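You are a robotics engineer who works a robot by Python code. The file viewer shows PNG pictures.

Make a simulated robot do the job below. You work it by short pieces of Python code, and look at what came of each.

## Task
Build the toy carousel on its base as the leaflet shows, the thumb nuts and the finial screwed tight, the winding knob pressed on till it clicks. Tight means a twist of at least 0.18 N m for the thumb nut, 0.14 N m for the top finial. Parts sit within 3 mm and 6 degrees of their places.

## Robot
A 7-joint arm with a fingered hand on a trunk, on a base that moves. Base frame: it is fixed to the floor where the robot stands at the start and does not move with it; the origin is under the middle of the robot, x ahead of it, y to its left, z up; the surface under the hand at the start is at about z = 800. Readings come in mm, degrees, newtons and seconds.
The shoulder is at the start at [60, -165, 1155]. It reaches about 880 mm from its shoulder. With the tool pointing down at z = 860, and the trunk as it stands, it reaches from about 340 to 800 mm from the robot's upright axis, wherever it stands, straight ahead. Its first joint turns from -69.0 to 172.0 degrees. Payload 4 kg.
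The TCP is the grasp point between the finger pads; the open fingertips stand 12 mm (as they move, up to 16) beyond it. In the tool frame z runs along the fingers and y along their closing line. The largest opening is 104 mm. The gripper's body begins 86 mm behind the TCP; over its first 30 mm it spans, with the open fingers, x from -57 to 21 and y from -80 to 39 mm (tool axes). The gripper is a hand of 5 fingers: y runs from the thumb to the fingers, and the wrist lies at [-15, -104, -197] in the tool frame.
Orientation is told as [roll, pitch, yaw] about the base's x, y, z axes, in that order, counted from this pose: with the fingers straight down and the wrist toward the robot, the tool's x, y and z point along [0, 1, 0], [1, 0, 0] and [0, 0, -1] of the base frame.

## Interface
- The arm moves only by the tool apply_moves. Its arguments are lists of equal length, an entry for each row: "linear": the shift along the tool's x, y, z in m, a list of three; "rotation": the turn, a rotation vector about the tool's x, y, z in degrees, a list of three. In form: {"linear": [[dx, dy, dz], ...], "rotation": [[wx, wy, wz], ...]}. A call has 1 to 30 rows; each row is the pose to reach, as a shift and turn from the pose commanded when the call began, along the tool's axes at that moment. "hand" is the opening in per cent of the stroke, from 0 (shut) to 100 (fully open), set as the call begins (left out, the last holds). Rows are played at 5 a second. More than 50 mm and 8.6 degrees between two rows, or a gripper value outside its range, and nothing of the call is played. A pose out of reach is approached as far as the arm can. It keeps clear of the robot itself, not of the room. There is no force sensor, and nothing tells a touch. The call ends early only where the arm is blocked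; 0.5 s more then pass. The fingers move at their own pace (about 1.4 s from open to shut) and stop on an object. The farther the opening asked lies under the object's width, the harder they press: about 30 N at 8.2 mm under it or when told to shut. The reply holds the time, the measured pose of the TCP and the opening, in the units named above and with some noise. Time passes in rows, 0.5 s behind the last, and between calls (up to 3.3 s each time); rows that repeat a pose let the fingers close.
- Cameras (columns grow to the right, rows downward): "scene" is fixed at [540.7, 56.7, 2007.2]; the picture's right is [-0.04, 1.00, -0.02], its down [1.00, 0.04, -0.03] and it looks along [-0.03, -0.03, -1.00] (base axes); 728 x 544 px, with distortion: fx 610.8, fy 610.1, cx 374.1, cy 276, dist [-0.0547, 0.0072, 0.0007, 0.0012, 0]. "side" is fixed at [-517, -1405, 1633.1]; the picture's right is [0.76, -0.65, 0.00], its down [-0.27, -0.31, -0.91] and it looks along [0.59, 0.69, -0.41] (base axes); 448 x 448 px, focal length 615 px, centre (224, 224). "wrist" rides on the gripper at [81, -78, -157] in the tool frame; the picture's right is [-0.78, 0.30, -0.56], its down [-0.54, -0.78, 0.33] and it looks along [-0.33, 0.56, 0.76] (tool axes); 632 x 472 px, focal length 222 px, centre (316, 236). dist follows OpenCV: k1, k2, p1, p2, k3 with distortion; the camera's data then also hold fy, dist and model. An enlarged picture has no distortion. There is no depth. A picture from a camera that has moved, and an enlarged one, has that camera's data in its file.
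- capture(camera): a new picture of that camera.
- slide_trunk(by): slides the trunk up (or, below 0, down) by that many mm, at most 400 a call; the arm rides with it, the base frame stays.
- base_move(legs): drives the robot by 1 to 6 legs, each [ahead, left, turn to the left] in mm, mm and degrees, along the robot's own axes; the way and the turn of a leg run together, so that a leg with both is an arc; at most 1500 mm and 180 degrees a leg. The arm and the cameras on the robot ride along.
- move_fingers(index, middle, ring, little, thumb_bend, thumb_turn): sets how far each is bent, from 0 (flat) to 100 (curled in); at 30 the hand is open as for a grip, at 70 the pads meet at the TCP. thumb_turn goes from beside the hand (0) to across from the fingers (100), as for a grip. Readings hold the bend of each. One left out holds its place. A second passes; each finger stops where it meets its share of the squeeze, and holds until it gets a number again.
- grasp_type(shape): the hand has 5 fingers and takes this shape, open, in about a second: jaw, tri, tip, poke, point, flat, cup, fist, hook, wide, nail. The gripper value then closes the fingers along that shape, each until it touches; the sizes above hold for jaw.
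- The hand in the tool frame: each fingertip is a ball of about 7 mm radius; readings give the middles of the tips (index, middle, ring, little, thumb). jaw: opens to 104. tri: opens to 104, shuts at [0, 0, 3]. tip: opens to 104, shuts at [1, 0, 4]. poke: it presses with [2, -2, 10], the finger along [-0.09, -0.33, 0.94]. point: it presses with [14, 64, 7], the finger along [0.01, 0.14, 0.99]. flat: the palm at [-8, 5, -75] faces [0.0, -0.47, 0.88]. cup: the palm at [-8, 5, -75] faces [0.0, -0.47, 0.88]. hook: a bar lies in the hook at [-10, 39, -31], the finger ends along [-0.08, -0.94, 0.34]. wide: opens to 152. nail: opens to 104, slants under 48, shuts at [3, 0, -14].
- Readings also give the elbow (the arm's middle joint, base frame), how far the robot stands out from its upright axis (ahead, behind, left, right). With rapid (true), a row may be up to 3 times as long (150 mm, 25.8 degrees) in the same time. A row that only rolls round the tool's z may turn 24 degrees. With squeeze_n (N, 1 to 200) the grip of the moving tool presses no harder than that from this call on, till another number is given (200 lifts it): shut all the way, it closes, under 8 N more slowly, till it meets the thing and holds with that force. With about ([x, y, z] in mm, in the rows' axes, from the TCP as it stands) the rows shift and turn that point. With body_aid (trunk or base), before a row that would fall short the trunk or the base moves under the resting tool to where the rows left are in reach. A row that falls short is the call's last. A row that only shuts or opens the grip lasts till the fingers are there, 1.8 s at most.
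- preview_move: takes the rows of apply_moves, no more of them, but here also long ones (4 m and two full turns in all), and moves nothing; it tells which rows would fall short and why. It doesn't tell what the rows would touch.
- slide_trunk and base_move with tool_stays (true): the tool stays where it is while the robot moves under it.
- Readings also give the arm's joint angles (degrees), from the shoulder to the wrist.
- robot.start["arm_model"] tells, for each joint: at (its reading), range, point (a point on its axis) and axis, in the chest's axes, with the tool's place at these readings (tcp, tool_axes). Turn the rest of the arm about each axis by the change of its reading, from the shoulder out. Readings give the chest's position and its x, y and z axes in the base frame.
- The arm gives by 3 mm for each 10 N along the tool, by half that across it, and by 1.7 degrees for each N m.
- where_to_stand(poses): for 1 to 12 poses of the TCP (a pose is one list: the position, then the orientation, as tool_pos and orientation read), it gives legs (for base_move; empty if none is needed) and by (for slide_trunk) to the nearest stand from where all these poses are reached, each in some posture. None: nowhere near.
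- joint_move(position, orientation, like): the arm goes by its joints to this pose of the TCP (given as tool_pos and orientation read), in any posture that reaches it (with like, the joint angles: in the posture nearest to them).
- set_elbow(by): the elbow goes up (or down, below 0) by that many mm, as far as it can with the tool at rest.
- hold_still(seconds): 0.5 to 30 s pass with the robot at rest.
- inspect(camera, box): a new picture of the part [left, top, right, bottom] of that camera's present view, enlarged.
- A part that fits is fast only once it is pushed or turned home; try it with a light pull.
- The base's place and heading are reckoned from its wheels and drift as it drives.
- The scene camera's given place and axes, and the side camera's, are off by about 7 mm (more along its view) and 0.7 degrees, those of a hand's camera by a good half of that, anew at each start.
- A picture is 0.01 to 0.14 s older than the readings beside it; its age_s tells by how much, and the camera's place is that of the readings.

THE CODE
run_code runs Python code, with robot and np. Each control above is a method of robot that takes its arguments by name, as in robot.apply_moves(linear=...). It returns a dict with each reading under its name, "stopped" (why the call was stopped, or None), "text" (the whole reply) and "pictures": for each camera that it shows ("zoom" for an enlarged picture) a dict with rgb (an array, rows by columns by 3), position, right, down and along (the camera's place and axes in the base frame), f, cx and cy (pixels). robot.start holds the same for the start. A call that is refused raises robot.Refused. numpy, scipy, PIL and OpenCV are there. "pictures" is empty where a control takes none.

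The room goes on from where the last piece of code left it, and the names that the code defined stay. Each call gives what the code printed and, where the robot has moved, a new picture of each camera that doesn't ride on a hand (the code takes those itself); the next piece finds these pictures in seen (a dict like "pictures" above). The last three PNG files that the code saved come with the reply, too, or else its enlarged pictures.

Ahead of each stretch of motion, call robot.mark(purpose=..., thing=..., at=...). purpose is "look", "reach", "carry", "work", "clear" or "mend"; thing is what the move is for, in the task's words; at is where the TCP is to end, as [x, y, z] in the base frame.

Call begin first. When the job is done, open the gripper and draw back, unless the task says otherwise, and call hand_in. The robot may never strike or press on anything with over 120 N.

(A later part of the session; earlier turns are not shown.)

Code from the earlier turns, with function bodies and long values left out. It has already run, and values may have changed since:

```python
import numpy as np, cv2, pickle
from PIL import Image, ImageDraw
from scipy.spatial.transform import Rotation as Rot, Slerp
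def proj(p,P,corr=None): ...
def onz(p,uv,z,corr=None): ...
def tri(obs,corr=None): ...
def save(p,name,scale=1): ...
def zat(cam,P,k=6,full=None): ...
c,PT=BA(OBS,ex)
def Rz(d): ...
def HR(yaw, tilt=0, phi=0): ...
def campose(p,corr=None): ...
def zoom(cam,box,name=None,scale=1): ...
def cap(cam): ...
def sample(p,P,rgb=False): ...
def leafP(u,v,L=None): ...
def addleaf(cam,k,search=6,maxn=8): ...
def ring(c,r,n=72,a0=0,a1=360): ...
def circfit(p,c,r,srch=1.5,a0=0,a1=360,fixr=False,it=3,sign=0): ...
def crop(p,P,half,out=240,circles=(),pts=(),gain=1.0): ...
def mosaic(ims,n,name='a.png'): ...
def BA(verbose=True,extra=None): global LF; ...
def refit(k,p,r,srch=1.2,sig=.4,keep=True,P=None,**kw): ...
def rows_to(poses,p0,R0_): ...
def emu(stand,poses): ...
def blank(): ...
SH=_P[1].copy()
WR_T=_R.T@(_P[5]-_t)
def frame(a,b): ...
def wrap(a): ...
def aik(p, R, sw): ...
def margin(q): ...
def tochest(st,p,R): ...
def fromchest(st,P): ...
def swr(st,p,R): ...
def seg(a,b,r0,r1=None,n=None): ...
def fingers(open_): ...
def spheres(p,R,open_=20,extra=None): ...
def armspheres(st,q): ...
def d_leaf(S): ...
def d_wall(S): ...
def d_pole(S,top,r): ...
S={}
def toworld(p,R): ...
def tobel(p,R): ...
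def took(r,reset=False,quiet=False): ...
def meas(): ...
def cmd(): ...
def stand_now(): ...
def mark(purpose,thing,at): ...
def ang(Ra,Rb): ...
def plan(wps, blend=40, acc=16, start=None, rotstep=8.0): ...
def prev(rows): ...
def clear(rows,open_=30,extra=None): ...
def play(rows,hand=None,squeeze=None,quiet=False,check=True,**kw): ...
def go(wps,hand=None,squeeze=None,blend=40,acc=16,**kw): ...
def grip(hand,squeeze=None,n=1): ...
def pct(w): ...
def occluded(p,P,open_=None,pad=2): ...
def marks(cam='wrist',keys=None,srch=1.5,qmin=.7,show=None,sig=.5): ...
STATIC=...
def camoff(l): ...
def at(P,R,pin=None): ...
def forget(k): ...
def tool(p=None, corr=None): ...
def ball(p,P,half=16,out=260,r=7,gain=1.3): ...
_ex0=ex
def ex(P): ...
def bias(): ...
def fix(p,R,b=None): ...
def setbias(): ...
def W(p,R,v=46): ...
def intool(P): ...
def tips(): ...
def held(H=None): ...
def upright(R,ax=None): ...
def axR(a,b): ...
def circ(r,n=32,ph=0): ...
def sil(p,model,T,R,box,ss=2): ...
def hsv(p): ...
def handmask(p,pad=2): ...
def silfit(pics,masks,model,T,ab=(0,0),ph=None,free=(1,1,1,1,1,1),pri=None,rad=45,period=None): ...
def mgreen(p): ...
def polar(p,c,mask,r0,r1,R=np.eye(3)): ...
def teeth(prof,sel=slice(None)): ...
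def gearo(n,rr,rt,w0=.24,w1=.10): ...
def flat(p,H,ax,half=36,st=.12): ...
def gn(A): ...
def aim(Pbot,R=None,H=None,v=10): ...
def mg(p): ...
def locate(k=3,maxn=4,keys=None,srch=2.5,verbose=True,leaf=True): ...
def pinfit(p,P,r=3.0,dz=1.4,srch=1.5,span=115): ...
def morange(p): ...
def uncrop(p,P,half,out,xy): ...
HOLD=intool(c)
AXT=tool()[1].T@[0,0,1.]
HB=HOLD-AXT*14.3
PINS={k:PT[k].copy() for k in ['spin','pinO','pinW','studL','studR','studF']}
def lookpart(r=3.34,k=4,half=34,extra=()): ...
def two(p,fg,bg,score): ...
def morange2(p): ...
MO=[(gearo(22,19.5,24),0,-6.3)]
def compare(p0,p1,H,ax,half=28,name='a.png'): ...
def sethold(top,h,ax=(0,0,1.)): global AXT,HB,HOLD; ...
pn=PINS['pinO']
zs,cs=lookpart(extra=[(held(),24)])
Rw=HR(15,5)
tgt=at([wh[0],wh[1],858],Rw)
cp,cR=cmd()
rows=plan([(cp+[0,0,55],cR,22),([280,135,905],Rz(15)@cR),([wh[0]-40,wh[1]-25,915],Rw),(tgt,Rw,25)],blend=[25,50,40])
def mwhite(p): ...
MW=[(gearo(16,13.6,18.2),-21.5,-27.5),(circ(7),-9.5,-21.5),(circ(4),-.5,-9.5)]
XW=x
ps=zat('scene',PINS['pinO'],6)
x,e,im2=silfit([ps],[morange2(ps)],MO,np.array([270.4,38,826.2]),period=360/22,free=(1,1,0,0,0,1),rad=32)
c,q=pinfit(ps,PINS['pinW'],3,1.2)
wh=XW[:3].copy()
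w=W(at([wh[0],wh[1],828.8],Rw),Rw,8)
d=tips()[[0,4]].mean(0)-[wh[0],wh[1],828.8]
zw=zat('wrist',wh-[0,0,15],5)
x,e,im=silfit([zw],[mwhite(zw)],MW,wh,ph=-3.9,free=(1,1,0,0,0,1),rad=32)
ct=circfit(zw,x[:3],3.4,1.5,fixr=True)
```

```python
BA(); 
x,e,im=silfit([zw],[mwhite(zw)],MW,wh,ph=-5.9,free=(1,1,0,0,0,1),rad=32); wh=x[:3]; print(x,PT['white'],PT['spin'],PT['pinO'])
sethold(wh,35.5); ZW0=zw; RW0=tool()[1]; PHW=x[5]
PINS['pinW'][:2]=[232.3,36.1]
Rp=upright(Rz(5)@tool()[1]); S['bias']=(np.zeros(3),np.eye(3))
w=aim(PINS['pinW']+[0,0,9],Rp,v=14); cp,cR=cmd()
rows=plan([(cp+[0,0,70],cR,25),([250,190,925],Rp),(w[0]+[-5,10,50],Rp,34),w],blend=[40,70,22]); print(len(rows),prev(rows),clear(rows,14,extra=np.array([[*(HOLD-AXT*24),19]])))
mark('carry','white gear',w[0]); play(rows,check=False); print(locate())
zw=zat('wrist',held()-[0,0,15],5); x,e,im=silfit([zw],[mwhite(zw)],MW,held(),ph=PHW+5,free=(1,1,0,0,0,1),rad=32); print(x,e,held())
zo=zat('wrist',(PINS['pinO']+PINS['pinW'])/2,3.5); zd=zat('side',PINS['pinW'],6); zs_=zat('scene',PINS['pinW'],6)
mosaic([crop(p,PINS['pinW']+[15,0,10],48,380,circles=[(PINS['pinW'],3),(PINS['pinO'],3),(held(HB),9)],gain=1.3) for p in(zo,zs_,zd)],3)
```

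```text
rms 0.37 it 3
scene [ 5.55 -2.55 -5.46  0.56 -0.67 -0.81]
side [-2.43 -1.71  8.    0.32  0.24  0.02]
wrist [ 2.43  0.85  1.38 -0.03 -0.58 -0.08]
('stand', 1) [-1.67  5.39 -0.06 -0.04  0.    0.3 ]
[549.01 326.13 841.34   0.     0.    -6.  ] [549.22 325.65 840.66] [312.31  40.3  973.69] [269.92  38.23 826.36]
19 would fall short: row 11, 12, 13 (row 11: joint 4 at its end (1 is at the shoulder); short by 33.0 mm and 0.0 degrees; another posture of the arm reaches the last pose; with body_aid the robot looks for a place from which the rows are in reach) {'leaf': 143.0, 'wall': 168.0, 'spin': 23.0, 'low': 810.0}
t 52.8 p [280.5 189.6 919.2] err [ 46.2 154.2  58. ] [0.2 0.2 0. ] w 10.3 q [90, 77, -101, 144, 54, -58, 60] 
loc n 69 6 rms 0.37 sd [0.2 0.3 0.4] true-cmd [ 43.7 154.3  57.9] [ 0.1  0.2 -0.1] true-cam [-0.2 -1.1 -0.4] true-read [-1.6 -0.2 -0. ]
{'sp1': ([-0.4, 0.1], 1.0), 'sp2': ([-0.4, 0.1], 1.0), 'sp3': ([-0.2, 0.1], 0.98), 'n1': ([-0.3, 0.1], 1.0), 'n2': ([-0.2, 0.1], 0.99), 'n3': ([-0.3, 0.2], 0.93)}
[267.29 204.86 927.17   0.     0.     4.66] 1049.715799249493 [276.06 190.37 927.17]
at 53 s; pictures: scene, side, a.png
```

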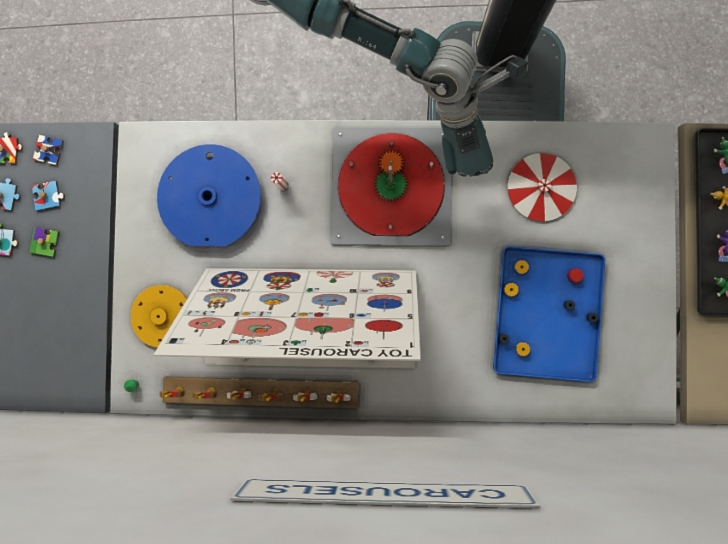

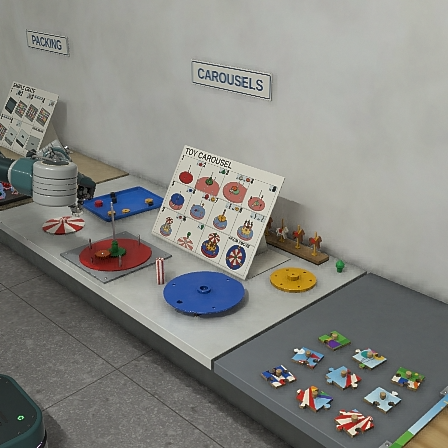

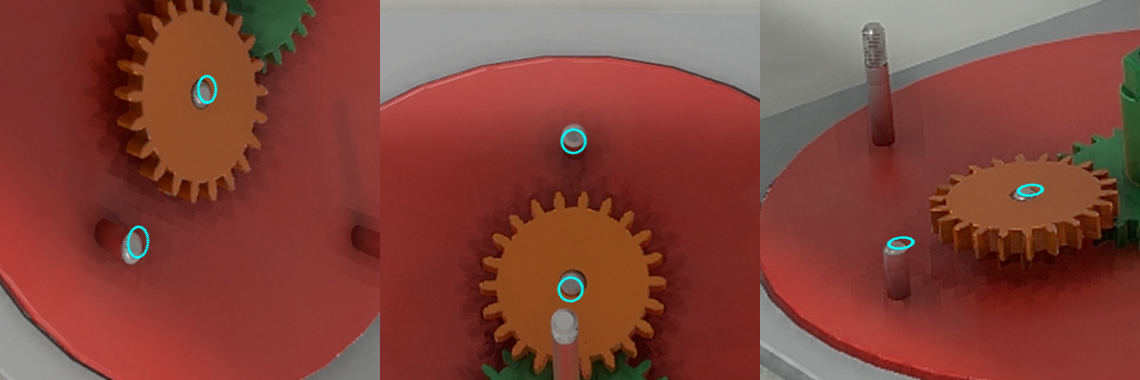

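```python
print(S['r']['text'][:400])
print(robot.preview_move(linear=[[0,0,0]],rotation=[[0,0,0]])['text']); print(np.array(S['r']['fingertips'])@S['m'][1].T+S['m'][0])
_b1,_b4=PT['b1'].copy(),PT['b4'].copy()
def ex(P): return _ex0(P)+list((P['b1']-_b1)/.1)+list((P['b4']-_b4)[:2]/.1)
def basefit(keys=('spin','pinO','pinW','studL','studR','studF'),cams=('scene',),show='a.png'):
    ims=[]; out={}
    for cam in cams:
        f=cap(cam)
        for k in keys:
            p=zat(cam,PINS[k],6,f); c,q=pinfit(p,PINS[k],*((3,1.2) if k[:3]=='pin' else (2.9,2.0)),srch=2); out[cam,k]=(c,q); print(cam,k,c.round(1),round(q,2),end=' | '); ims.append(crop(p,c,8,130,circles=[(c-[0,0,1.4],3)],gain=1.3))
    mosaic(ims,6,show); print(); return out
for k in PINS: PINS[k][2]=PT[k][2]; PINS[k][0]-=1
bf=basefit(cams=('scene','wrist'))
```

```text
t: 52.8
tool_pos: [283.1, 184.8, 919.4]
orientation: [5.2, 0.2, 19.6]
grip_width: 10.3
shape: tip
bend: [68.0, 100.0, 100.0, 100.0, 65.0, 100.0]
fingertips: [[0.7, 9.6, 3.8], [-8.7, -2.1, -58.6], [-24.9, -5.0, -66.6], [-36.5, -5.5, -70.3], [0.4, -13.8, 3.0]]
joint angles: [90.5, 76.7, -100.6, 143.8, 53.6, -57.8, 59.6]
elbow: [53.7, -162.7, 1151.2]
out of reach, approached as far as the arm can: ro
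every row is in reach
fingertips at the last pose, as now bent (base frame): [[286.0, 190.0, 919.0], [281.0, 172.0, 981.0], [283.0, 155.0, 986.0], [288.0, 143.0, 990.0], [264.0, 181.0, 920.0]]
[[291.78 189.   915.65]
 [286.   171.   976.98]
 [288.94 154.15 983.49]
 [292.47 142.79 986.12]
 [269.87 180.8  916.5 ]]
scene spin [310.7  39.5 973.7] 0.96 | scene pinO [268.8  37.8 826.4] 1.0 | scene pinW [230.6  36.1 824.7] 0.98 | scene studL [271.4 116.  844.3] 0.81 | scene studR [278. -40. 845.] 0.91 | scene studF [397.   43.  844.5] 0.79 | wrist spin [313.1  38.5 973.7] 0.56 | wrist pinO [269.   37.4 826.4] 1.0 | wrist pinW [230.5  36.1 824.7] 0.97 | wrist studL [271.9 115.5 844.3] 0.71 | wrist studR [277.6 -39.5 845. ] 0.58 | wrist studF [397.7  44.2 844.5] 0.61 |
at 53 s; pictures: scene, side, a.png
```

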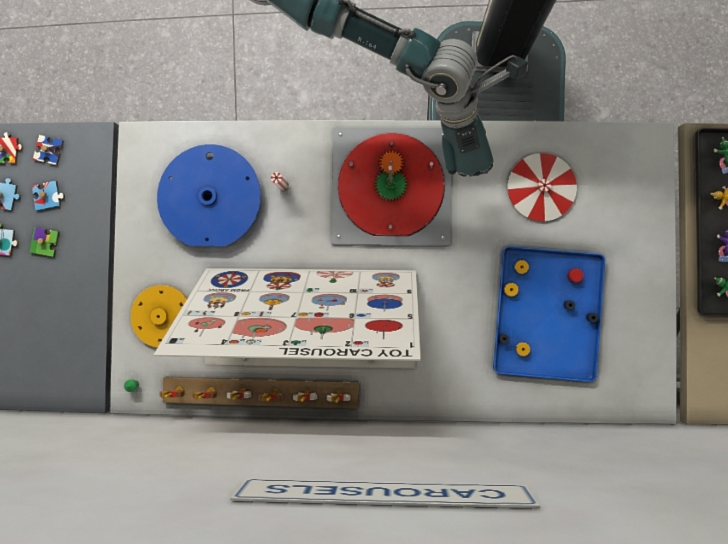

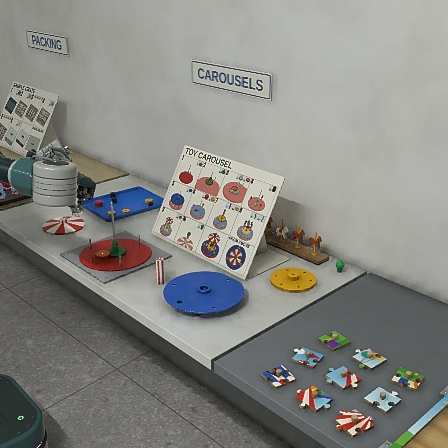

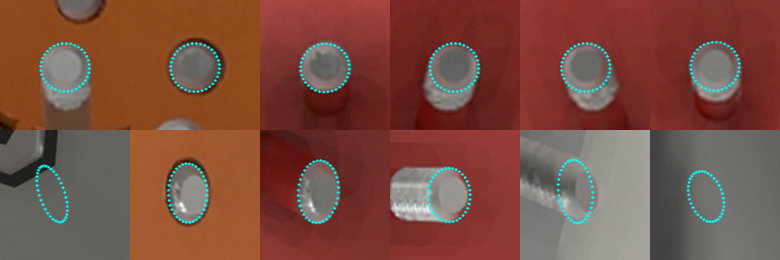

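```python
for k in PINS: PINS[k]=bf['scene',k][0].copy()
import re
def cmd_from_preview():
    t=robot.preview_move(linear=[[0,0,0]],rotation=[[0,0,0]])['text']; F=np.array(eval(t[t.index('[['):t.index(']]')+2])); p,R=S['m']
    return p+(F-(np.array(S['r']['fingertips'])@R.T+p)).mean(0)
pc=cmd_from_preview(); dd=[np.linalg.norm(tobel(*x)[0]-pc) for x in rows]; print(np.round(dd)); 
i=int(np.argmin(dd)); S['cmd']=tobel(*rows[i]) if dd[i]<1.5 else (pc,S['m'][1]); print(cmd()[0],tool()[0])
lib14=r'''
def play(rows,hand=None,squeeze=None,quiet=False,check=True,**kw):
    while rows:
        n=len(rows) if len(rows)<=30 else min(30,len(rows)-6); part,rows=rows[:n],rows[n:]
        ps=[tobel(*x) for x in part]; a=rows_to(ps,*S['cmd'])
        if check:
            t=robot.preview_move(**a)['text']
            if 'every row is in reach' not in t: raise RuntimeError(t.split('\nfingertips')[0])
        a.update(kw)
        if hand is not None: a['hand']=float(hand); hand=None
        if squeeze is not None: a['squeeze_n']=squeeze; squeeze=None
        r=robot.apply_moves(**a); S['cmd']=ps[-1]; took(r,quiet=quiet and not r['stopped'])
        if r['stopped'] or 'out of reach' in r['text']:
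            print(r['text'][r['text'].index('elbow'):][:400]); S['cmd']=(cmd_from_preview(),S['m'][1]); raise RuntimeError('stopped')
    return r
def reachd(rows):
    st=stand_now(); d=[np.linalg.norm((lambda pc,R:pc+R@WR_T-SH)(*tochest(st,*x))) for x in rows]; return round(min(d)),round(max(d))
'''
open('lib14.py','w').write(lib14); exec(lib14)
ps=zat('scene',PINS['pinO'],6); x,e,im2=silfit([ps],[morange2(ps)],MO,np.array([268.8,37.8,826.0]),period=360/22,free=(1,1,0,0,0,1),rad=32); print(x,e); XO=x
al=np.degrees(np.arctan2(*(PINS['pinW']-PINS['pinO'])[1::-1])); pO=360/22; f=((XO[5]-al+pO/2)%pO-pO/2)/pO
want=(al+180-f*22.5+11.25)%22.5; now=(PHW+np.degrees(Rot.from_matrix(tool()[1]@RW0.T).as_rotvec()[2]))%22.5; dy=(want-now+6)%22.5-6; print(al,f,want,now,dy)
sethold_ok=True
Rp=upright(Rz(dy)@tool()[1]); S['bias']=(np.zeros(3),np.eye(3)); w=aim(PINS['pinW']+[0,0,7],Rp,v=12)
rows=plan([([283,135,897],Rp),(w[0]+[2,12,32],Rp,30),w],blend=[30,18]); print(len(rows),prev(rows),reachd(rows),clear(rows,14,extra=np.array([[*(HOLD-AXT*24),19]])))
print(min(d_pole(np.array([[*(p+R@HB),10]]),PINS['studL'],3) for p,R in rows))
mosaic(im2,1)
```

```text
[317. 312. 303. 275. 231. 186. 142.  97.  53.  10.  26.  58.  90. 122. 146. 155. 161. 167. 172.]
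[275.04 190.24 922.67] [278.85 189.38 919.21]
[268.99  38.02 826.     0.     0.    -3.93] 50.2607167259138
-177.45511265808557 -0.395575258314459 0.19533065398976035 21.35130014781112 1.3440305061786404
9 every row is in reach (245, 294) {'leaf': 190.0, 'wall': 442.0, 'spin': 5.0, 'low': 824.0}
13.291761302550935
at 53 s; pictures: scene, side, a.png
```

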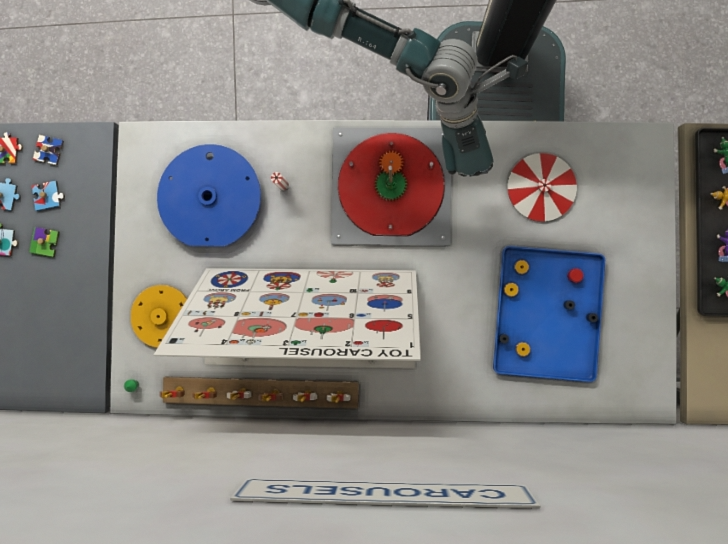

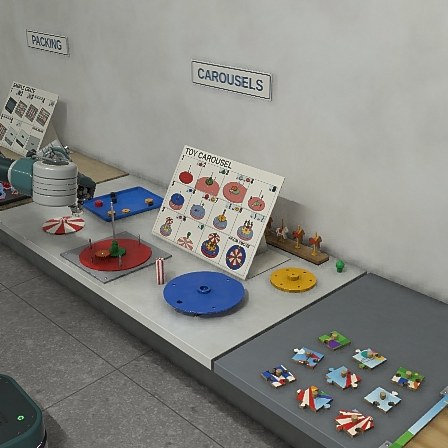

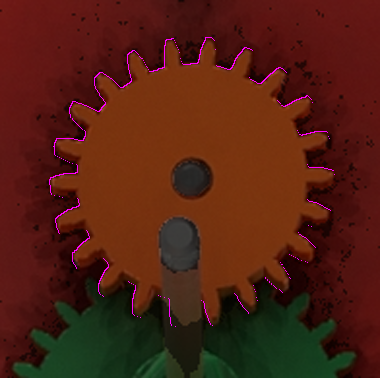

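```python
best=[]
for wp in ([268,140,885],[262,130,882],[255,120,880],[270,150,880],[250,110,878]):
    rr=plan([(wp,Rp),(w[0]+[0,10,18],Rp,30),w],blend=[25,12]); c_=clear(rr,14)['spin']; s_=min(d_pole(np.array([[*(p+R@HB),10],[*(p+R@(HB+AXT*18)),19]]),PINS['studL'],3) for p,R in rr)
    print(wp,prev(rr)[:30],reachd(rr),c_,round(s_)); 
    if 'every' in prev(rr): best.append((min(c_,s_+4),rr))
rows=max(best,key=lambda b:b[0])[1]
mark('carry','white gear',w[0]); play(rows); print(locate())
zw=zat('wrist',held()-[0,0,15],5); x,e,im=silfit([zw],[mwhite(zw)],MW,held(),ph=want,free=(1,1,0,0,0,1),rad=32); print(x,e,held(),PINS['pinW'])
zd=zat('side',PINS['pinW'],6); zs_=zat('scene',PINS['pinW'],6)
mosaic(im+[crop(p,PINS['pinW']+[5,0,14],36,380,circles=[(PINS['pinW'],3),(held(HB),9),(held(),4)],gain=1.3) for p in(zs_,zd)],3)
compare(ZW0,zw,HOLD-AXT*21.5,AXT,24,'b.png')
```

```text
[268, 140, 885] every row is in reach (242, 294) 9.0 7
[262, 130, 882] every row is in reach (242, 294) 13.0 9
[255, 120, 880] every row is in reach (241, 294) 14.0 11
[270, 150, 880] every row is in reach (243, 294) 9.0 5
[250, 110, 878] every row is in reach (241, 294) 15.0 13
t 54.9 p [232.5  35.2 858.8] err [-0.9  0.  -0.4] [-0.2  0.3 -0.3] w 10.3 q [83, 107, -106, 135, 72, -36, 14] 
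loc n 150 4 rms 0.91 sd [0.1 0.2 0.3] true-cmd [-1.1 -0.8 -0.4] [-0.3  0.2 -0.3] true-cam [-0.1  0.1  0.6] true-read [-0.2 -0.8  0. ]
{'sp3': ([0.1, 0.1], 0.97), 'n1': ([-0.3, -0.1], 0.99), 'n2': ([-0.2, -0.1], 0.97), 'n3': ([0.1, 0.1], 0.86)}
[229.49  34.97 866.82   0.     0.    -0.22] 57.47557974295248 [229.49  35.36 866.82] [230.55  36.12 824.7 ]
right [ 0.36 -0.93  0.  ] down [ 0.93  0.36 -0.01] mm/px 0.12631578947368421
at 55 s; pictures: scene, side, a.png, b.png
```

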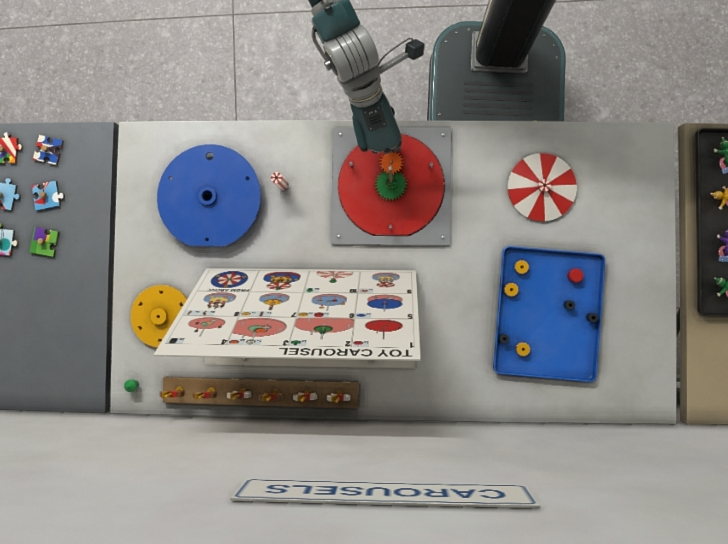

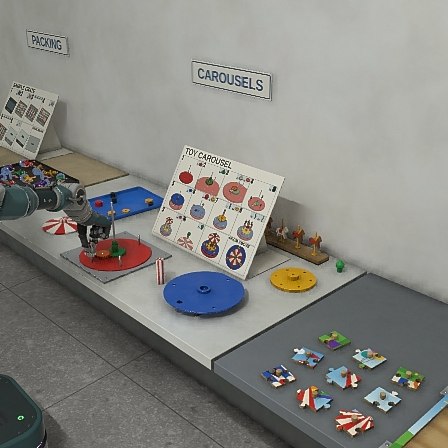

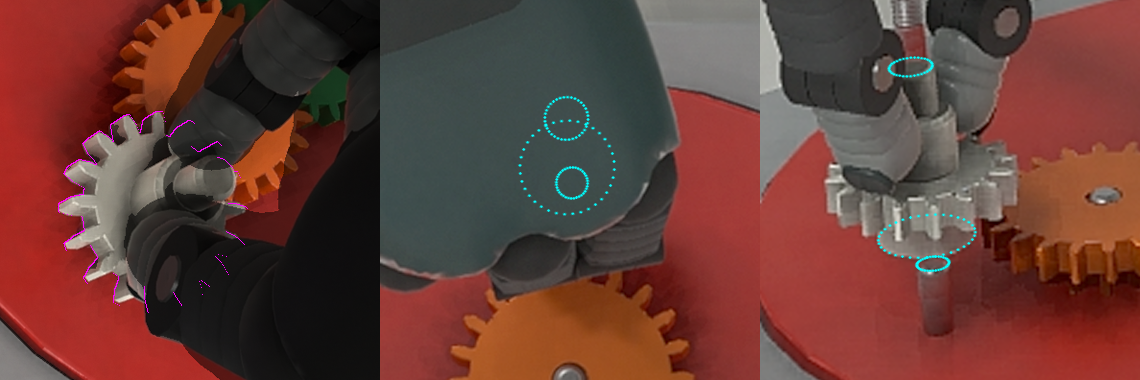

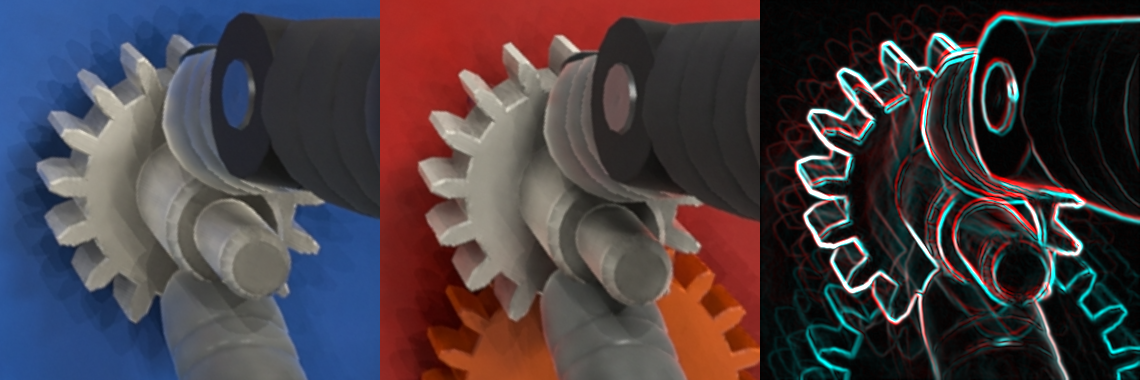

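```python
def slim(pin,depth,v=3):
    ws=[aim(pin+[0,0,1.5],v=v),aim(pin+[0,0,-depth],v=v)]; return ws
tp,tR=tool(); a=np.array([.93,.36,0])*np.radians(1.5)+[0,0,1]; c=np.array([229.5,35.15,866.82-24.5]); sethold(c+a*24.5,35.5,a/np.linalg.norm(a)); setbias(); pn=PINS['pinW']
ws=slim(pn,4.5); mark('carry','white gear',ws[-1][0]); go(ws,blend=1); locate(); print(held(HB)-pn)
zw=zat('wrist',held()-[0,0,15],5); zd=zat('side',pn,6); compare(ZW0,zw,HOLD-AXT*21.5,AXT,24,'b.png')
im=np.array(Image.open('b.png')); mosaic([im[:,380:760],im[:,760:],crop(zd,pn+[5,0,10],30,380,circles=[(held(HB),9),(held(),4)],gain=1.3)],3,'b.png')
```

```text
t 56.7 p [233.   37.  847.9] err [-1.1  1.  -0.3] [ 0.   0.  -0.4] w 10.3 q [82, 107, -108, 135, 68, -32, 15] 
loc n 156 2 rms 0.30 sd [0.1 0.2 0.2] true-cmd [-1.5  0.4  0.3] [-0.1 -0.1 -0.3] true-cam [ 1.6  1.  -0.7] true-read [-0.4 -0.6  0.6]
[-0.25  1.27 -3.81]
right [ 0.36 -0.93 -0.  ] down [0.93 0.36 0.01] mm/px 0.12631578947368421
at 57 s; pictures: scene, side, b.png
```

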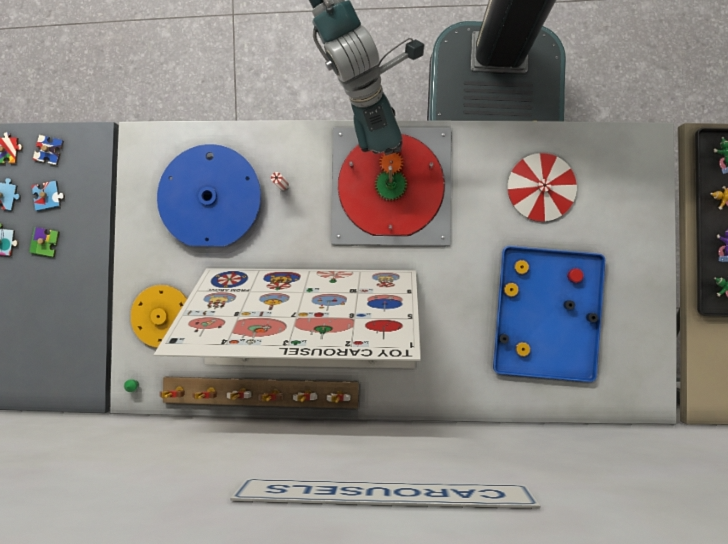

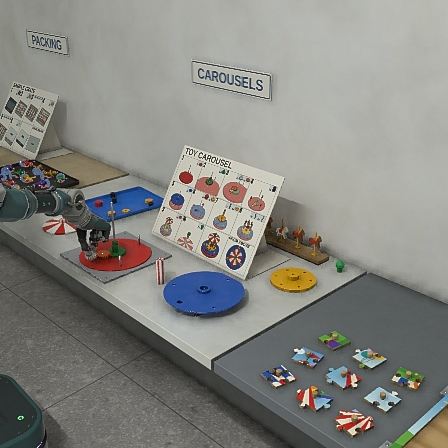

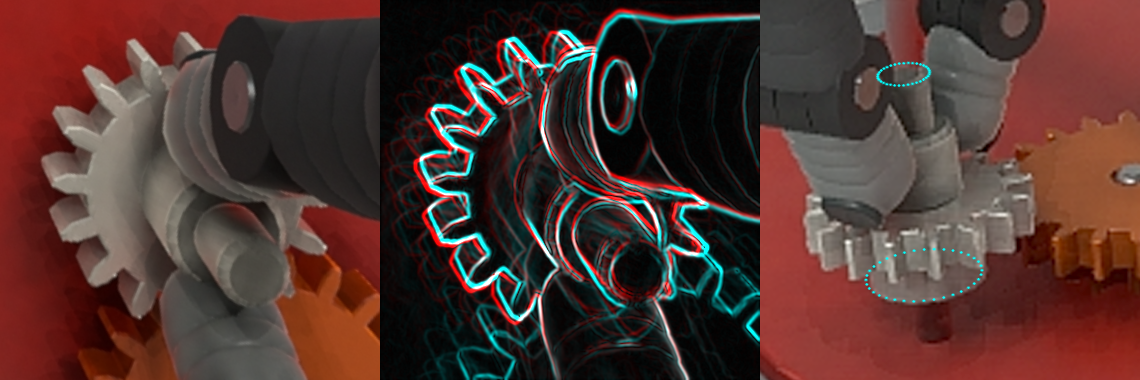

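```python
S['bias']=(np.array([-1.3,.2,0]),S['bias'][1])
w=aim([pn[0],pn[1],811.3],v=3); mark('carry','white gear',w[0]); go([w]); locate(); print(held(HB)-[pn[0],pn[1],811.6])
zw=zat('wrist',held()-[0,0,15],5); zd=zat('side',pn,6); compare(ZW0,zw,HOLD-AXT*21.5,AXT,24,'b.png')
im=np.array(Image.open('b.png')); mosaic([im[:,380:760],im[:,760:],crop(zd,pn+[5,0,3],30,380,circles=[(held(HB),9),(held(),4)],gain=1.3)],3,'b.png')
fs=cap('scene'); pz=zoom('scene',[470,240,630,390])
for a,b in(((297,55),(243,700)),((838,110),(792,745))):
    A,B=onz(pz,np.array([a,b])/1.5,816); print(A,B,np.degrees(np.arctan2(B[1]-A[1],B[0]-A[0])))
print(PT['sp1'],PT['sp2'],PT['sp3'])
```

```text
t 57.8 p [233.2  35.1 838.3] err [-1.1  0.1 -0.6] [ 0.   0.  -0.4] w 10.3 q [82, 106, -110, 134, 66, -30, 16] 
loc n 143 2 rms 0.35 sd [0.1 0.2 0.2] true-cmd [-0.9  0.2  0.5] [-0.1 -0.1 -0.3] true-cam [ 0.2 -0.1  0.1] true-read [0.2 0.1 1.1]
[0.57 0.09 0.18]
right [ 0.36 -0.93 -0.  ] down [0.93 0.36 0.01] mm/px 0.12631578947368421
[428.73 268.55 816.  ] [662.66 260.46 816.  ] -1.9792997803476902
[438.24 463.04 816.  ] [666.85 456.33 816.  ] -1.6814049842557515
[551.   444.59 823.65] [528.93 399.06 823.64] [601.46 275.17 823.79]
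at 58 s; pictures: scene, side, b.png
```

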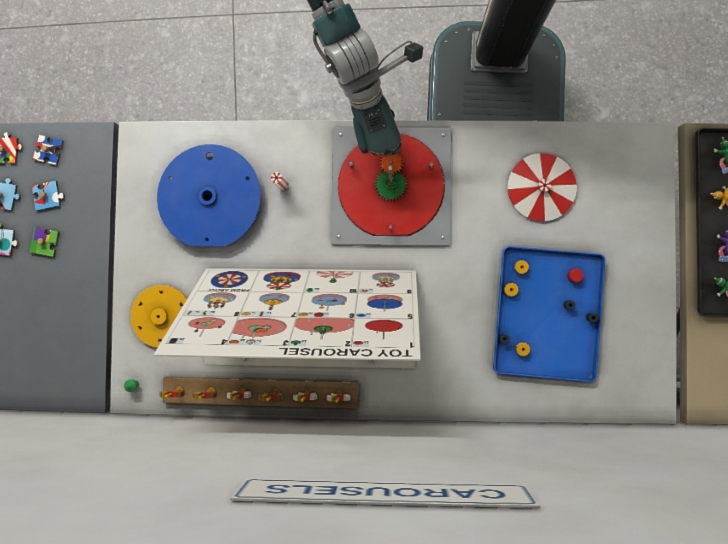

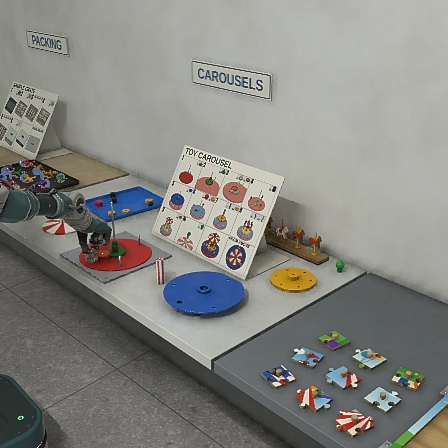

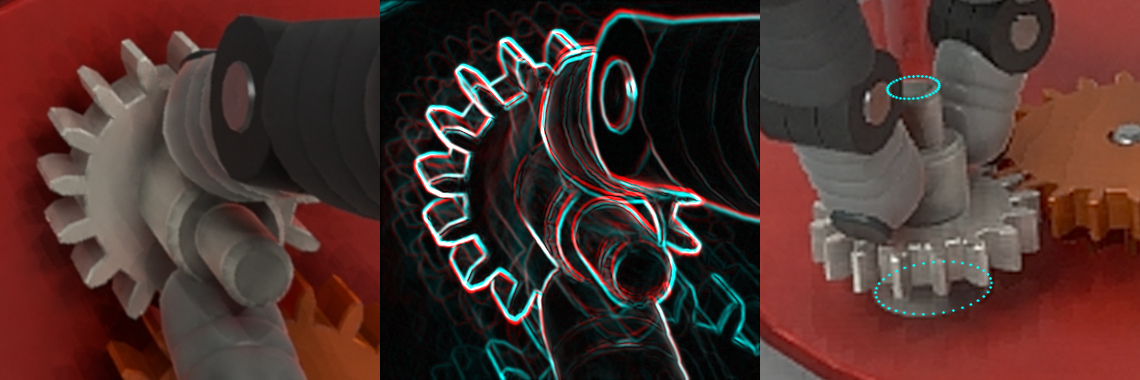

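```python
lib15=r'''
OBST={}
def obst_d(X,skip=()):
    d={k:d_pole(X,np.asarray(P),r) for k,(P,r) in OBST.items() if k not in skip}; d['leaf']=d_leaf(X); d['wall']=d_wall(X); return d
def dense(rows,start):
    out=[]; a=start
    for b in rows:
        n=int(np.linalg.norm(b[0]-a[0])//14)+1
        for s in np.arange(1,n+1)/n: out.append((a[0]+(b[0]-a[0])*s,b[1] if s>.5 else a[1]))
        a=b
    return out
def judge(rows,open_,extra=None,start=None,ends=22):
    start=start or cmd(); D=dense(rows,start); worst=(1e9,''); st=stand_now()
    for p,R in D:
        if min(np.linalg.norm(p-start[0]),np.linalg.norm(p-rows[-1][0]))<ends: continue
        d=obst_d(spheres(p,R,open_,extra)); k=min(d,key=d.get)
        if d[k]<worst[0]: worst=(round(float(d[k]),1),k)
    rd=[np.linalg.norm((lambda pc,R:pc+R@WR_T-SH)(*tochest(st,*x))) for x in rows]
    return worst,round(min(rd)),round(max(rd)),sum(np.linalg.norm(b[0]-a[0]) for a,b in zip([start]+rows,rows))
def route(goal,open_,extra=None,up=35,down=35,want=14,vend=14,vup=22,tries=70,seed=0,via=None,spread=(50,50,25)):
    cp,cR=cmd(); gp,gR=goal[0],goal[1]; rng=np.random.default_rng(seed); a=cp+[0,0,up]; b=gp+[0,0,down]
    sl=Slerp([0,1],Rot.from_matrix([cR,gR])); best=None
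    def build(x):
        R1=sl(float(np.clip(x[3],0,1))).as_matrix()
        return plan([(a,cR,vup),(x[:3],R1),(b,gR),(gp,gR,vend)],blend=[up*.6,110,down*.6])
    x=np.r_[(a+b)/2+[0,0,25],.5] if via is None else np.array(via,float); sg=np.r_[spread,.2]
    for i in range(tries):
        y=x if best is None else best[1]+rng.normal(size=4)*sg*(1 if i<tries*.6 else .4)
        rows=build(y); w,lo,hi,L=judge(rows,open_,extra)
        c=L*.2+len(rows)*3+12*max(0,want-w[0])+8*max(0,256-lo)+8*max(0,hi-648)
        if best is None or c<best[0]: best=(c,y,rows,w,lo,hi)
        if i>=12 and best[3][0]>=want and best[4]>=256 and best[5]<=648 and i>=tries*.3: break
    print('route',len(best[2]),'via',best[1].round(1),best[3:]); return best[2]
'''
open('lib15.py','w').write(lib15); exec(lib15)
for k in PINS:
    if k[:3]!='pin': OBST[k]=(PINS[k],3)
OBST.update(green=([310.9,39.3,851.5],10),gdisc=([310.9,39.3,817.5],32),orange=([268.9,38,826.2],24),white=([230.5,36.1,847.3],7),wdisc=([230.5,36.1,826],18),col=(PT['col'],11),roof=([318,345,826],68))
for k in('sp1','sp2','sp3'): OBST[k]=(PT[k],9)
for k in('n1','n2','n3'): OBST[k]=(PT[k],13.5)
OBST['knob']=(PT['knob'],14.5)
mark('clear','white gear',cmd()[0]+[0,0,30]); grip(pct(32))
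Rs_=HR(-2,4); S['bias']=(np.zeros(3),np.eye(3)); tgt=at(PT['sp3']+[0,0,18],Rs_)
rows=route((tgt,Rs_),32,up=28,down=30,via=[290,170,890,.3],vend=22); print(prev(rows))
mark('reach','spacer',tgt); play(rows); print(locate())
zd=zat('side',PINS['pinO'],6); save(crop(zd,PINS['pinO']+[0,0,0],60,500,gain=1.2),'a.png')
```

```text
t 59.5 p [233.2  35.2 838.4] err [-1.1  0.2 -0.5] [ 0.   0.  -0.4] w 30.6 q [82, 106, -110, 134, 66, -30, 16] 
route 15 via [212.3  81.2 874.1   0. ] ((12.7, 'white'), 252, 561)
every row is in reach
t 63.6 p [601.4 274.8 845.2] err [-0.1 -0.2 -0.1] [-0.  -0.1  0. ] w 30.6 q [86, 26, -103, 73, 58, -51, 66] 
loc n 0 5 rms 0.29 sd [0.3 0.3 0.1] true-cmd [-1.  -0.2  0.9] [-0.1  0.1 -0.1] true-cam [-0.5 -0.1  0.5] true-read [-1.  -0.   1.1]
{'sp1': ([0.7, -0.1], 1.0), 'sp2': ([0.7, 0.0], 1.0), 'sp3': ([0.3, 0.3], 1.0), 'n2': ([0.6, 0.4], 1.0), 'n3': ([0.3, 0.1], 1.0)}
at 64 s; pictures: scene, side, a.png
```

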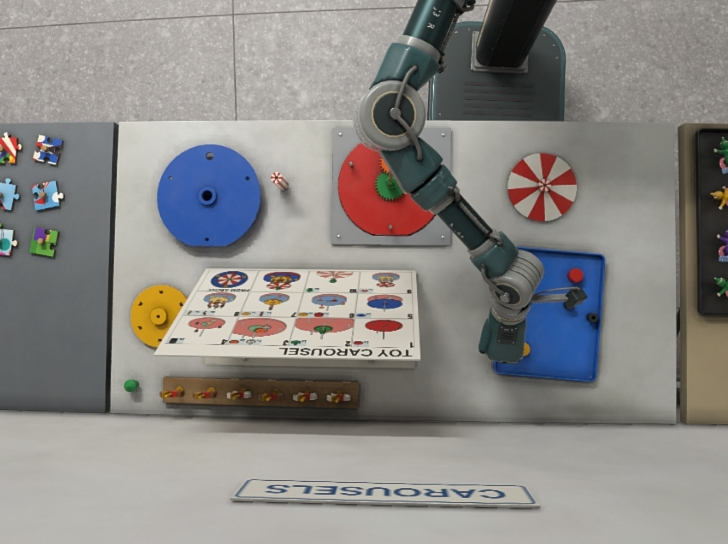

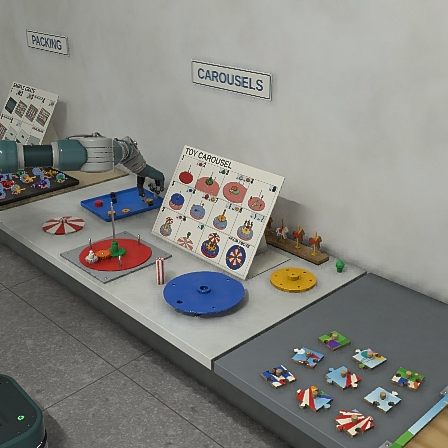

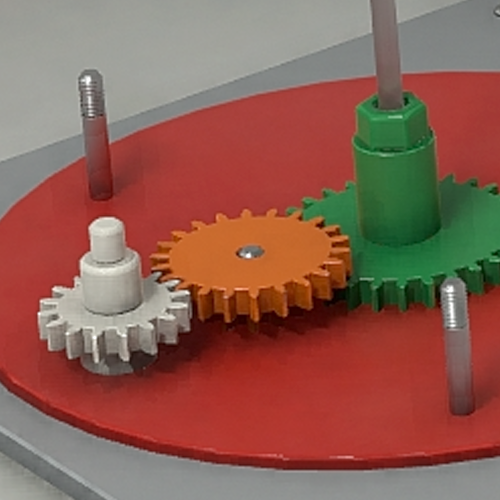

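```python
lib16=r'''
def camaz(P):
    t,R=campose(S['w']); d=t-P; return np.degrees(np.arctan2(d[1],d[0]))
def pick(key,thing,R,depth,h,rout,squeeze=8,tol=2.2,leaf=False,hand=None,rh=None):
    global ZW0,HB0
    top=PT[key].copy(); rh=rh or STATIC[key]
    z=zat('wrist',top,5); c,rr,q=circfit(z,top,rh,2.5,fixr=True,it=4)
    if q<.7 or np.linalg.norm(c-top)>2.5: save(zat('wrist',top,2.5),'a.png'); raise RuntimeError('part not at its place %s %s'%(c-top,q))
    b=bias(); S['bias']=(b[0]*.6,np.eye(3)); P=c-[0,0,depth]; w=W(at(P,R),R,8); mark('reach',thing,w[0]); go([w],acc=5,hand=hand,quiet=True)
    locate(leaf=leaf,verbose=False); c=circfit(zat('wrist',top,5),c,rh,2,fixr=True,it=4)[0]; d=tips()[[0,4]].mean(0)-(c-[0,0,depth]); print('tips off',(tool()[1].T@d).round(1))
    if abs(d[2])>2 or abs((tool()[1].T@d)[0])>tol or abs((tool()[1].T@d)[1])>4: raise RuntimeError('off')
    STATIC.pop(key,None); OBST.pop(key,None); grip(0,squeeze); locate(leaf=leaf,verbose=False)
    ZW0=zat('wrist',top,5); c2,rr,q=circfit(ZW0,c,rh,3,fixr=True,it=4); sethold(c2,h); a=camaz(c2)
    cb,_,qb=circfit(ZW0,held(HB),rout,1.5,a0=a-10,a1=a+85,fixr=True); HB0=intool(cb); print('moved',(c2-c).round(1),round(q,2),'bottom',(cb-held(HB)).round(1),round(qb,2),np.array(S['r']['fingertips'])[[0,4]].tolist())
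    return crop(ZW0,c2-[0,0,h/2],22,300,circles=[(c2,rh),(held(HB),rout)],gain=1.6)
def inhand(rh,rout,h):
    z=zat('wrist',held(),5); c,rr,q=circfit(z,held(),rh,2.5,fixr=True,it=4); a=camaz(c)
    cb,_,qb=circfit(z,held(HB0),rout,1.8,a0=a-10,a1=a+85,fixr=True); dt=c-held(); db=cb-held(HB0); print('in hand: top',dt.round(1),round(q,2),'bottom',db.round(1),round(qb,2))
    return z,dt,db,q,qb
def findpin(k,verbose=True):
    out=[]; ims=[]
    for cam in('wrist','scene'):
        p=zat(cam,PINS[k],6); c,q=pinfit(p,PINS[k],2.9,2.0,srch=2); out.append((cam,(c-PINS[k])[:2].round(1).tolist(),round(q,2))); ims.append(crop(p,PINS[k],10,150,circles=[(c-[0,0,2],2.9)],gain=1.3))
    if verbose: print('pin',out)
    return np.vstack(ims)
def heldball(r,h): return np.array([[*(HOLD-AXT*x),r] for x in np.linspace(min(r*.6,h/2),max(h-r*.6,h/2),2)])
'''
open('lib16.py','w').write(lib16); exec(lib16)
im0=pick('sp3','spacer',Rs_,5,18,9)
Rp=upright(Rz(72)@tool()[1]); S['bias']=(np.zeros(3),np.eye(3)); pn=PINS['studF']; w=aim(pn+[0,0,8],Rp,v=12)
rows=route(w,16,heldball(9,18),up=45,down=25,via=[450,190,910,.5]); mark('carry','spacer',w[0]); play(rows); locate()
z,dt,db,q,qb=inhand(3.35,9,18); print(held(HB)-pn)
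mosaic([im0,crop(z,held()-[0,0,9],22,300,circles=[(held(),3.35),(held(HB),9)],gain=1.6),findpin('studF'),crop(zat('side',pn,6),pn+[0,0,10],24,300,circles=[(held(HB),9),(pn,2)],gain=1.5)],4)
```

```text
tips off [-0.9 -0.1 -0.3]
t 66.4 p [601.3 274.  823.6] err [-0.8 -1.1  1.8] [-0.1 -0.1  0. ] w 14.6 q [84, 25, -103, 70, 57, -50, 67] 
moved [-1.2  0.2  0. ] 1.0 bottom [-0.1  1.   0. ] 0.67 [[1.8, 11.0, 3.7], [0.2, -15.4, 2.0]]
route 14 via [516.7 229.5 861.8   0.2] ((20.7, 'leaf'), 462, 562)
t 69.7 p [398.6  43.  872.6] err [ 0.3 -1.   3.1] [-0.1  0.3 -0.4] w 14.2 q [85, 71, -97, 90, 123, -60, -61] 
loc n 21 5 rms 0.26 sd [0.2 0.2 0.3] true-cmd [ 0.2 -1.   3.5] [-0.1  0.1 -0.5] true-cam [0.1 0.1 0.7] true-read [-0.1  0.   0.3]
in hand: top [0.2 0.  0. ] 1.0 bottom [0.4 0.2 0. ] 0.69
[ 0.15 -1.03 11.46]
pin [('wrist', [0.5, 0.4], 0.71), ('scene', [-0.2, -0.7], 0.59)]
at 70 s; pictures: scene, side, a.png
```

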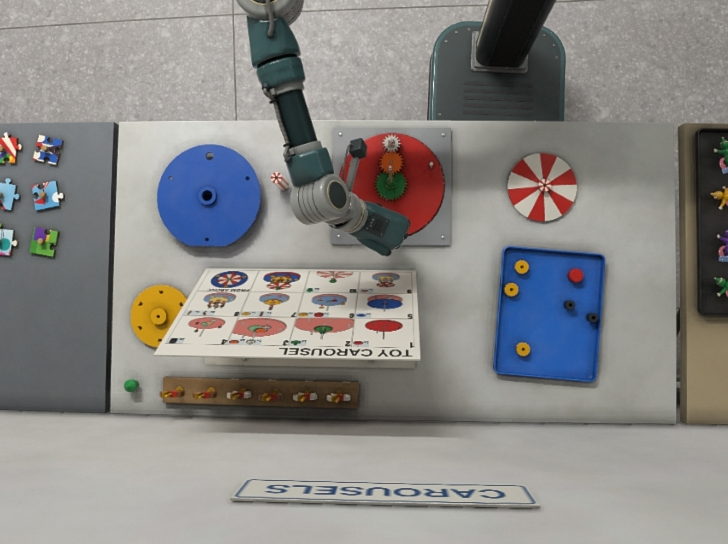

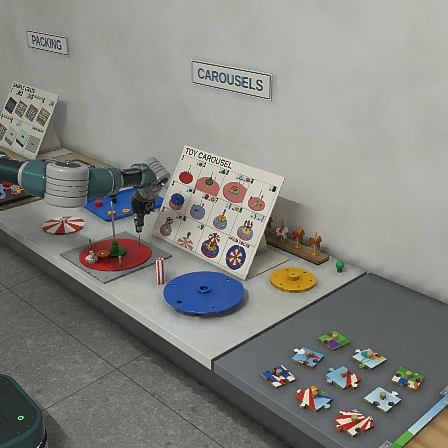

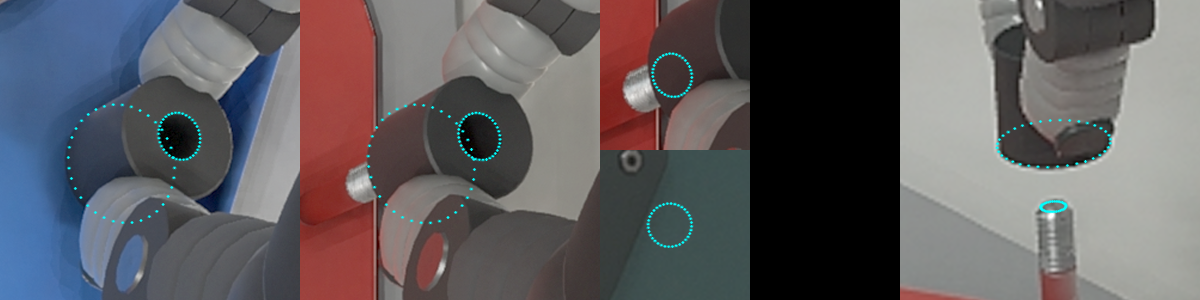

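```python
lib17=r'''
def insert(thing,pn,seat,rh,rout,h,dt,db,depth=5,release=None,press=.6):
    global HOLD,HB,HB0,AXT
    top=held()+dt; bot=held(HB)+(db if np.linalg.norm(db-dt)<1.2 else dt); nb=held(HB0)+db
    HOLD=intool(top); HB=intool(bot); HB0=intool(nb); b=bias(); S['bias']=(b[0]*[.7,.7,.3],b[1])
    ws=slim(pn,depth); mark('carry',thing,ws[-1][0]); go(ws,blend=1,quiet=True); locate(verbose=False); e=held(HB)-pn; print('engaged',e.round(1))
    z,dt,db,q,qb=inhand(rh,rout,h); ims=[crop(z,held()-[0,0,h/2],22,300,circles=[(held(),rh),(held(HB),rout)],gain=1.6),crop(zat('side',pn,6),pn,24,300,circles=[(held(HB),rout)],gain=1.5)]
    if e[2]>-2.5 or np.linalg.norm(dt)>1.5: mosaic(ims,2); raise RuntimeError('check the engagement')
    b=bias(); S['bias']=(b[0]*[.7,.7,.5],b[1]); w=aim([pn[0],pn[1],seat-press],v=6); mark('carry',thing,w[0]); go([w],acc=4,quiet=True); locate(verbose=False); e=held(HB)-[pn[0],pn[1],seat]; print('seated',e.round(1))
    ims.append(crop(zat('side',pn,6),held(HB)+[0,0,12],24,300,circles=[(held(HB),rout)],gain=1.5))
    if e[2]>2.2: mosaic(ims,3); raise RuntimeError('not down')
    if release: mark('clear',thing,cmd()[0]); grip(pct(release))
    return ims
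'''
open('lib17.py','w').write(lib17); exec(lib17)
ims=insert('spacer',PINS['studF'],811.6,3.35,9,18,dt,db,release=32)
OBST['spF']=(np.r_[PINS['studF'][:2],829.6],9)
Rs_=HR(-2,4); S['bias']=(np.zeros(3),np.eye(3)); tgt=at(PT['sp1']+[0,0,18],Rs_)
rows=route((tgt,Rs_),32,up=45,down=30,via=[450,220,900,.6],vend=18)
mark('reach','spacer',tgt); play(rows); print(locate())
ims.append(crop(zat('side',PINS['studF'],6),PINS['studF']-[0,0,15],24,300,circles=[(OBST['spF'][0],9)],gain=1.5)); mosaic(ims,4)
```

```text
engaged [-0.3  0.3 -4.4]
in hand: top [-0.1  0.1  0. ] 0.97 bottom [ 0.5 -0.4  0. ] 0.58
seated [-0.2 -0.1  1.5]
t 74.2 p [397.2  42.3 828.6] err [-1.  -1.8  1.4] [-0.2  0.2 -0.2] w 32.5 q [79, 69, -97, 87, 124, -56, -66] 
route 16 via [552.3 277.5 906.3   0.8] ((11.9, 'studF'), 480, 565)
t 77.8 p [551.7 442.6 844.8] err [ 0.7 -1.7 -0.4] [-0.1  0.2 -0.3] w 32.5 q [90, 6, -109, 70, 58, -58, 85] 
loc n 0 3 rms 0.49 sd [0.5 0.3 0.4] true-cmd [ 0.5 -2.2  0.9] [-0.1  0.3 -0.3] true-cam [-1.2  1.  -0.4] true-read [-0.2 -0.5  1.4]
{'sp1': ([1.4, -1.2], 1.0), 'n1': ([1.3, -1.5], 1.0), 'n2': ([1.3, -1.5], 1.0)}
at 78 s; pictures: scene, side, a.png
```

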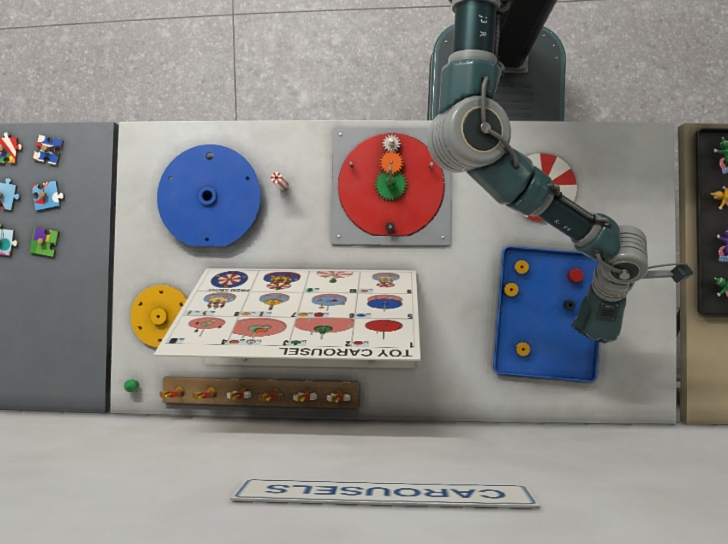

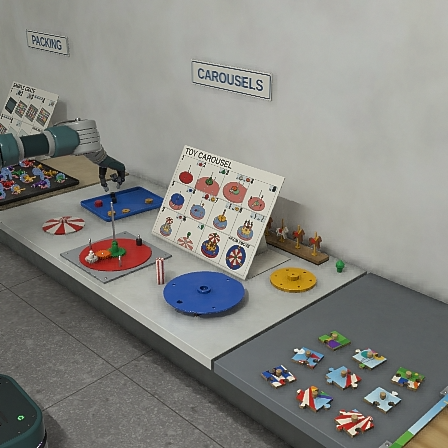

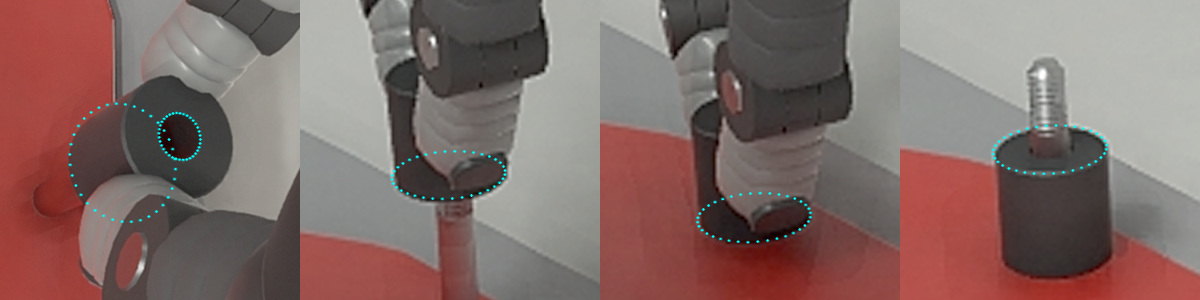

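```python
bf=basefit(keys=('studL','studR','spin'),show='b.png')
for k in('studL','studR','spin'):
    if bf['scene',k][1]>.7 and np.linalg.norm(bf['scene',k][0]-PINS[k])<1.5: PINS[k]=bf['scene',k][0]
im0=pick('sp1','spacer',Rs_,5,18,9)
Rp=upright(Rz(24)@tool()[1]); S['bias']=(np.array([0,-.5,.5]),np.eye(3)); pn=PINS['studL']; w=aim(pn+[0,0,7],Rp,v=10)
rows=route(w,16,heldball(9,18),up=45,down=22,via=[400,260,900,.5]); mark('carry','spacer',w[0]); play(rows); locate()
z,dt,db,q,qb=inhand(3.35,9,18); print(held(HB)-pn)
ims=insert('spacer',pn,811.6,3.35,9,18,dt,db,release=32,press=1)
OBST['spL']=(np.r_[pn[:2],829.6],9); mosaic([im0]+ims,4)
```

```text
scene studL [271.5 115.9 844.3] 0.92 | scene studR [278.2 -40.  845. ] 0.66 | scene spin [311.1  39.5 973.7] 1.0 | 
tips off [ 1.   0.  -1.4]
t 80.9 p [551.8 444.9 822. ] err [ 1.1 -0.8  0.3] [-0.2  0.2 -0.2] w 13.0 q [87, 5, -110, 68, 56, -57, 85] 
moved [0.1 0.2 0. ] 1.0 bottom [-0.9 -0.2  0. ] 0.67 [[1.0, 12.3, 3.5], [0.3, -14.4, 2.6]]
route 14 via [341.9 207.7 859.2   0.5] ((15.0, 'sp2'), 267, 563)
t 84.2 p [269.1 115.5 868.9] err [-2.7 -1.3  0.4] [ 0.1 -0.2 -0.4] w 12.4 q [106, 91, -126, 139, 54, -45, 41] 
loc n 105 4 rms 0.24 sd [0.1 0.2 0.3] true-cmd [-2.7 -1.1  1.8] [-0.  -0.1 -0.3] true-cam [-0.1 -0.8 -0.6] true-read [-0.   0.2  1.4]
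in hand: top [0.3 0.2 0. ] 1.0 bottom [0.7 1.2 0. ] 0.74
[-2.71 -0.64  8.27]
engaged [ 0.5  1.1 -5. ]
in hand: top [-0.2 -0.3  0. ] 0.79 bottom [-0.  -0.2  0. ] 0.65
seated [ 0.9 -0.3 -1. ]
t 88.5 p [272.3 114.6 828.7] err [ 0.2 -0.4  0.7] [-0.1 -0.2 -0.3] w 31.9 q [99, 87, -129, 136, 42, -38, 49]
at 89 s; pictures: scene, side, b.png, a.png
```

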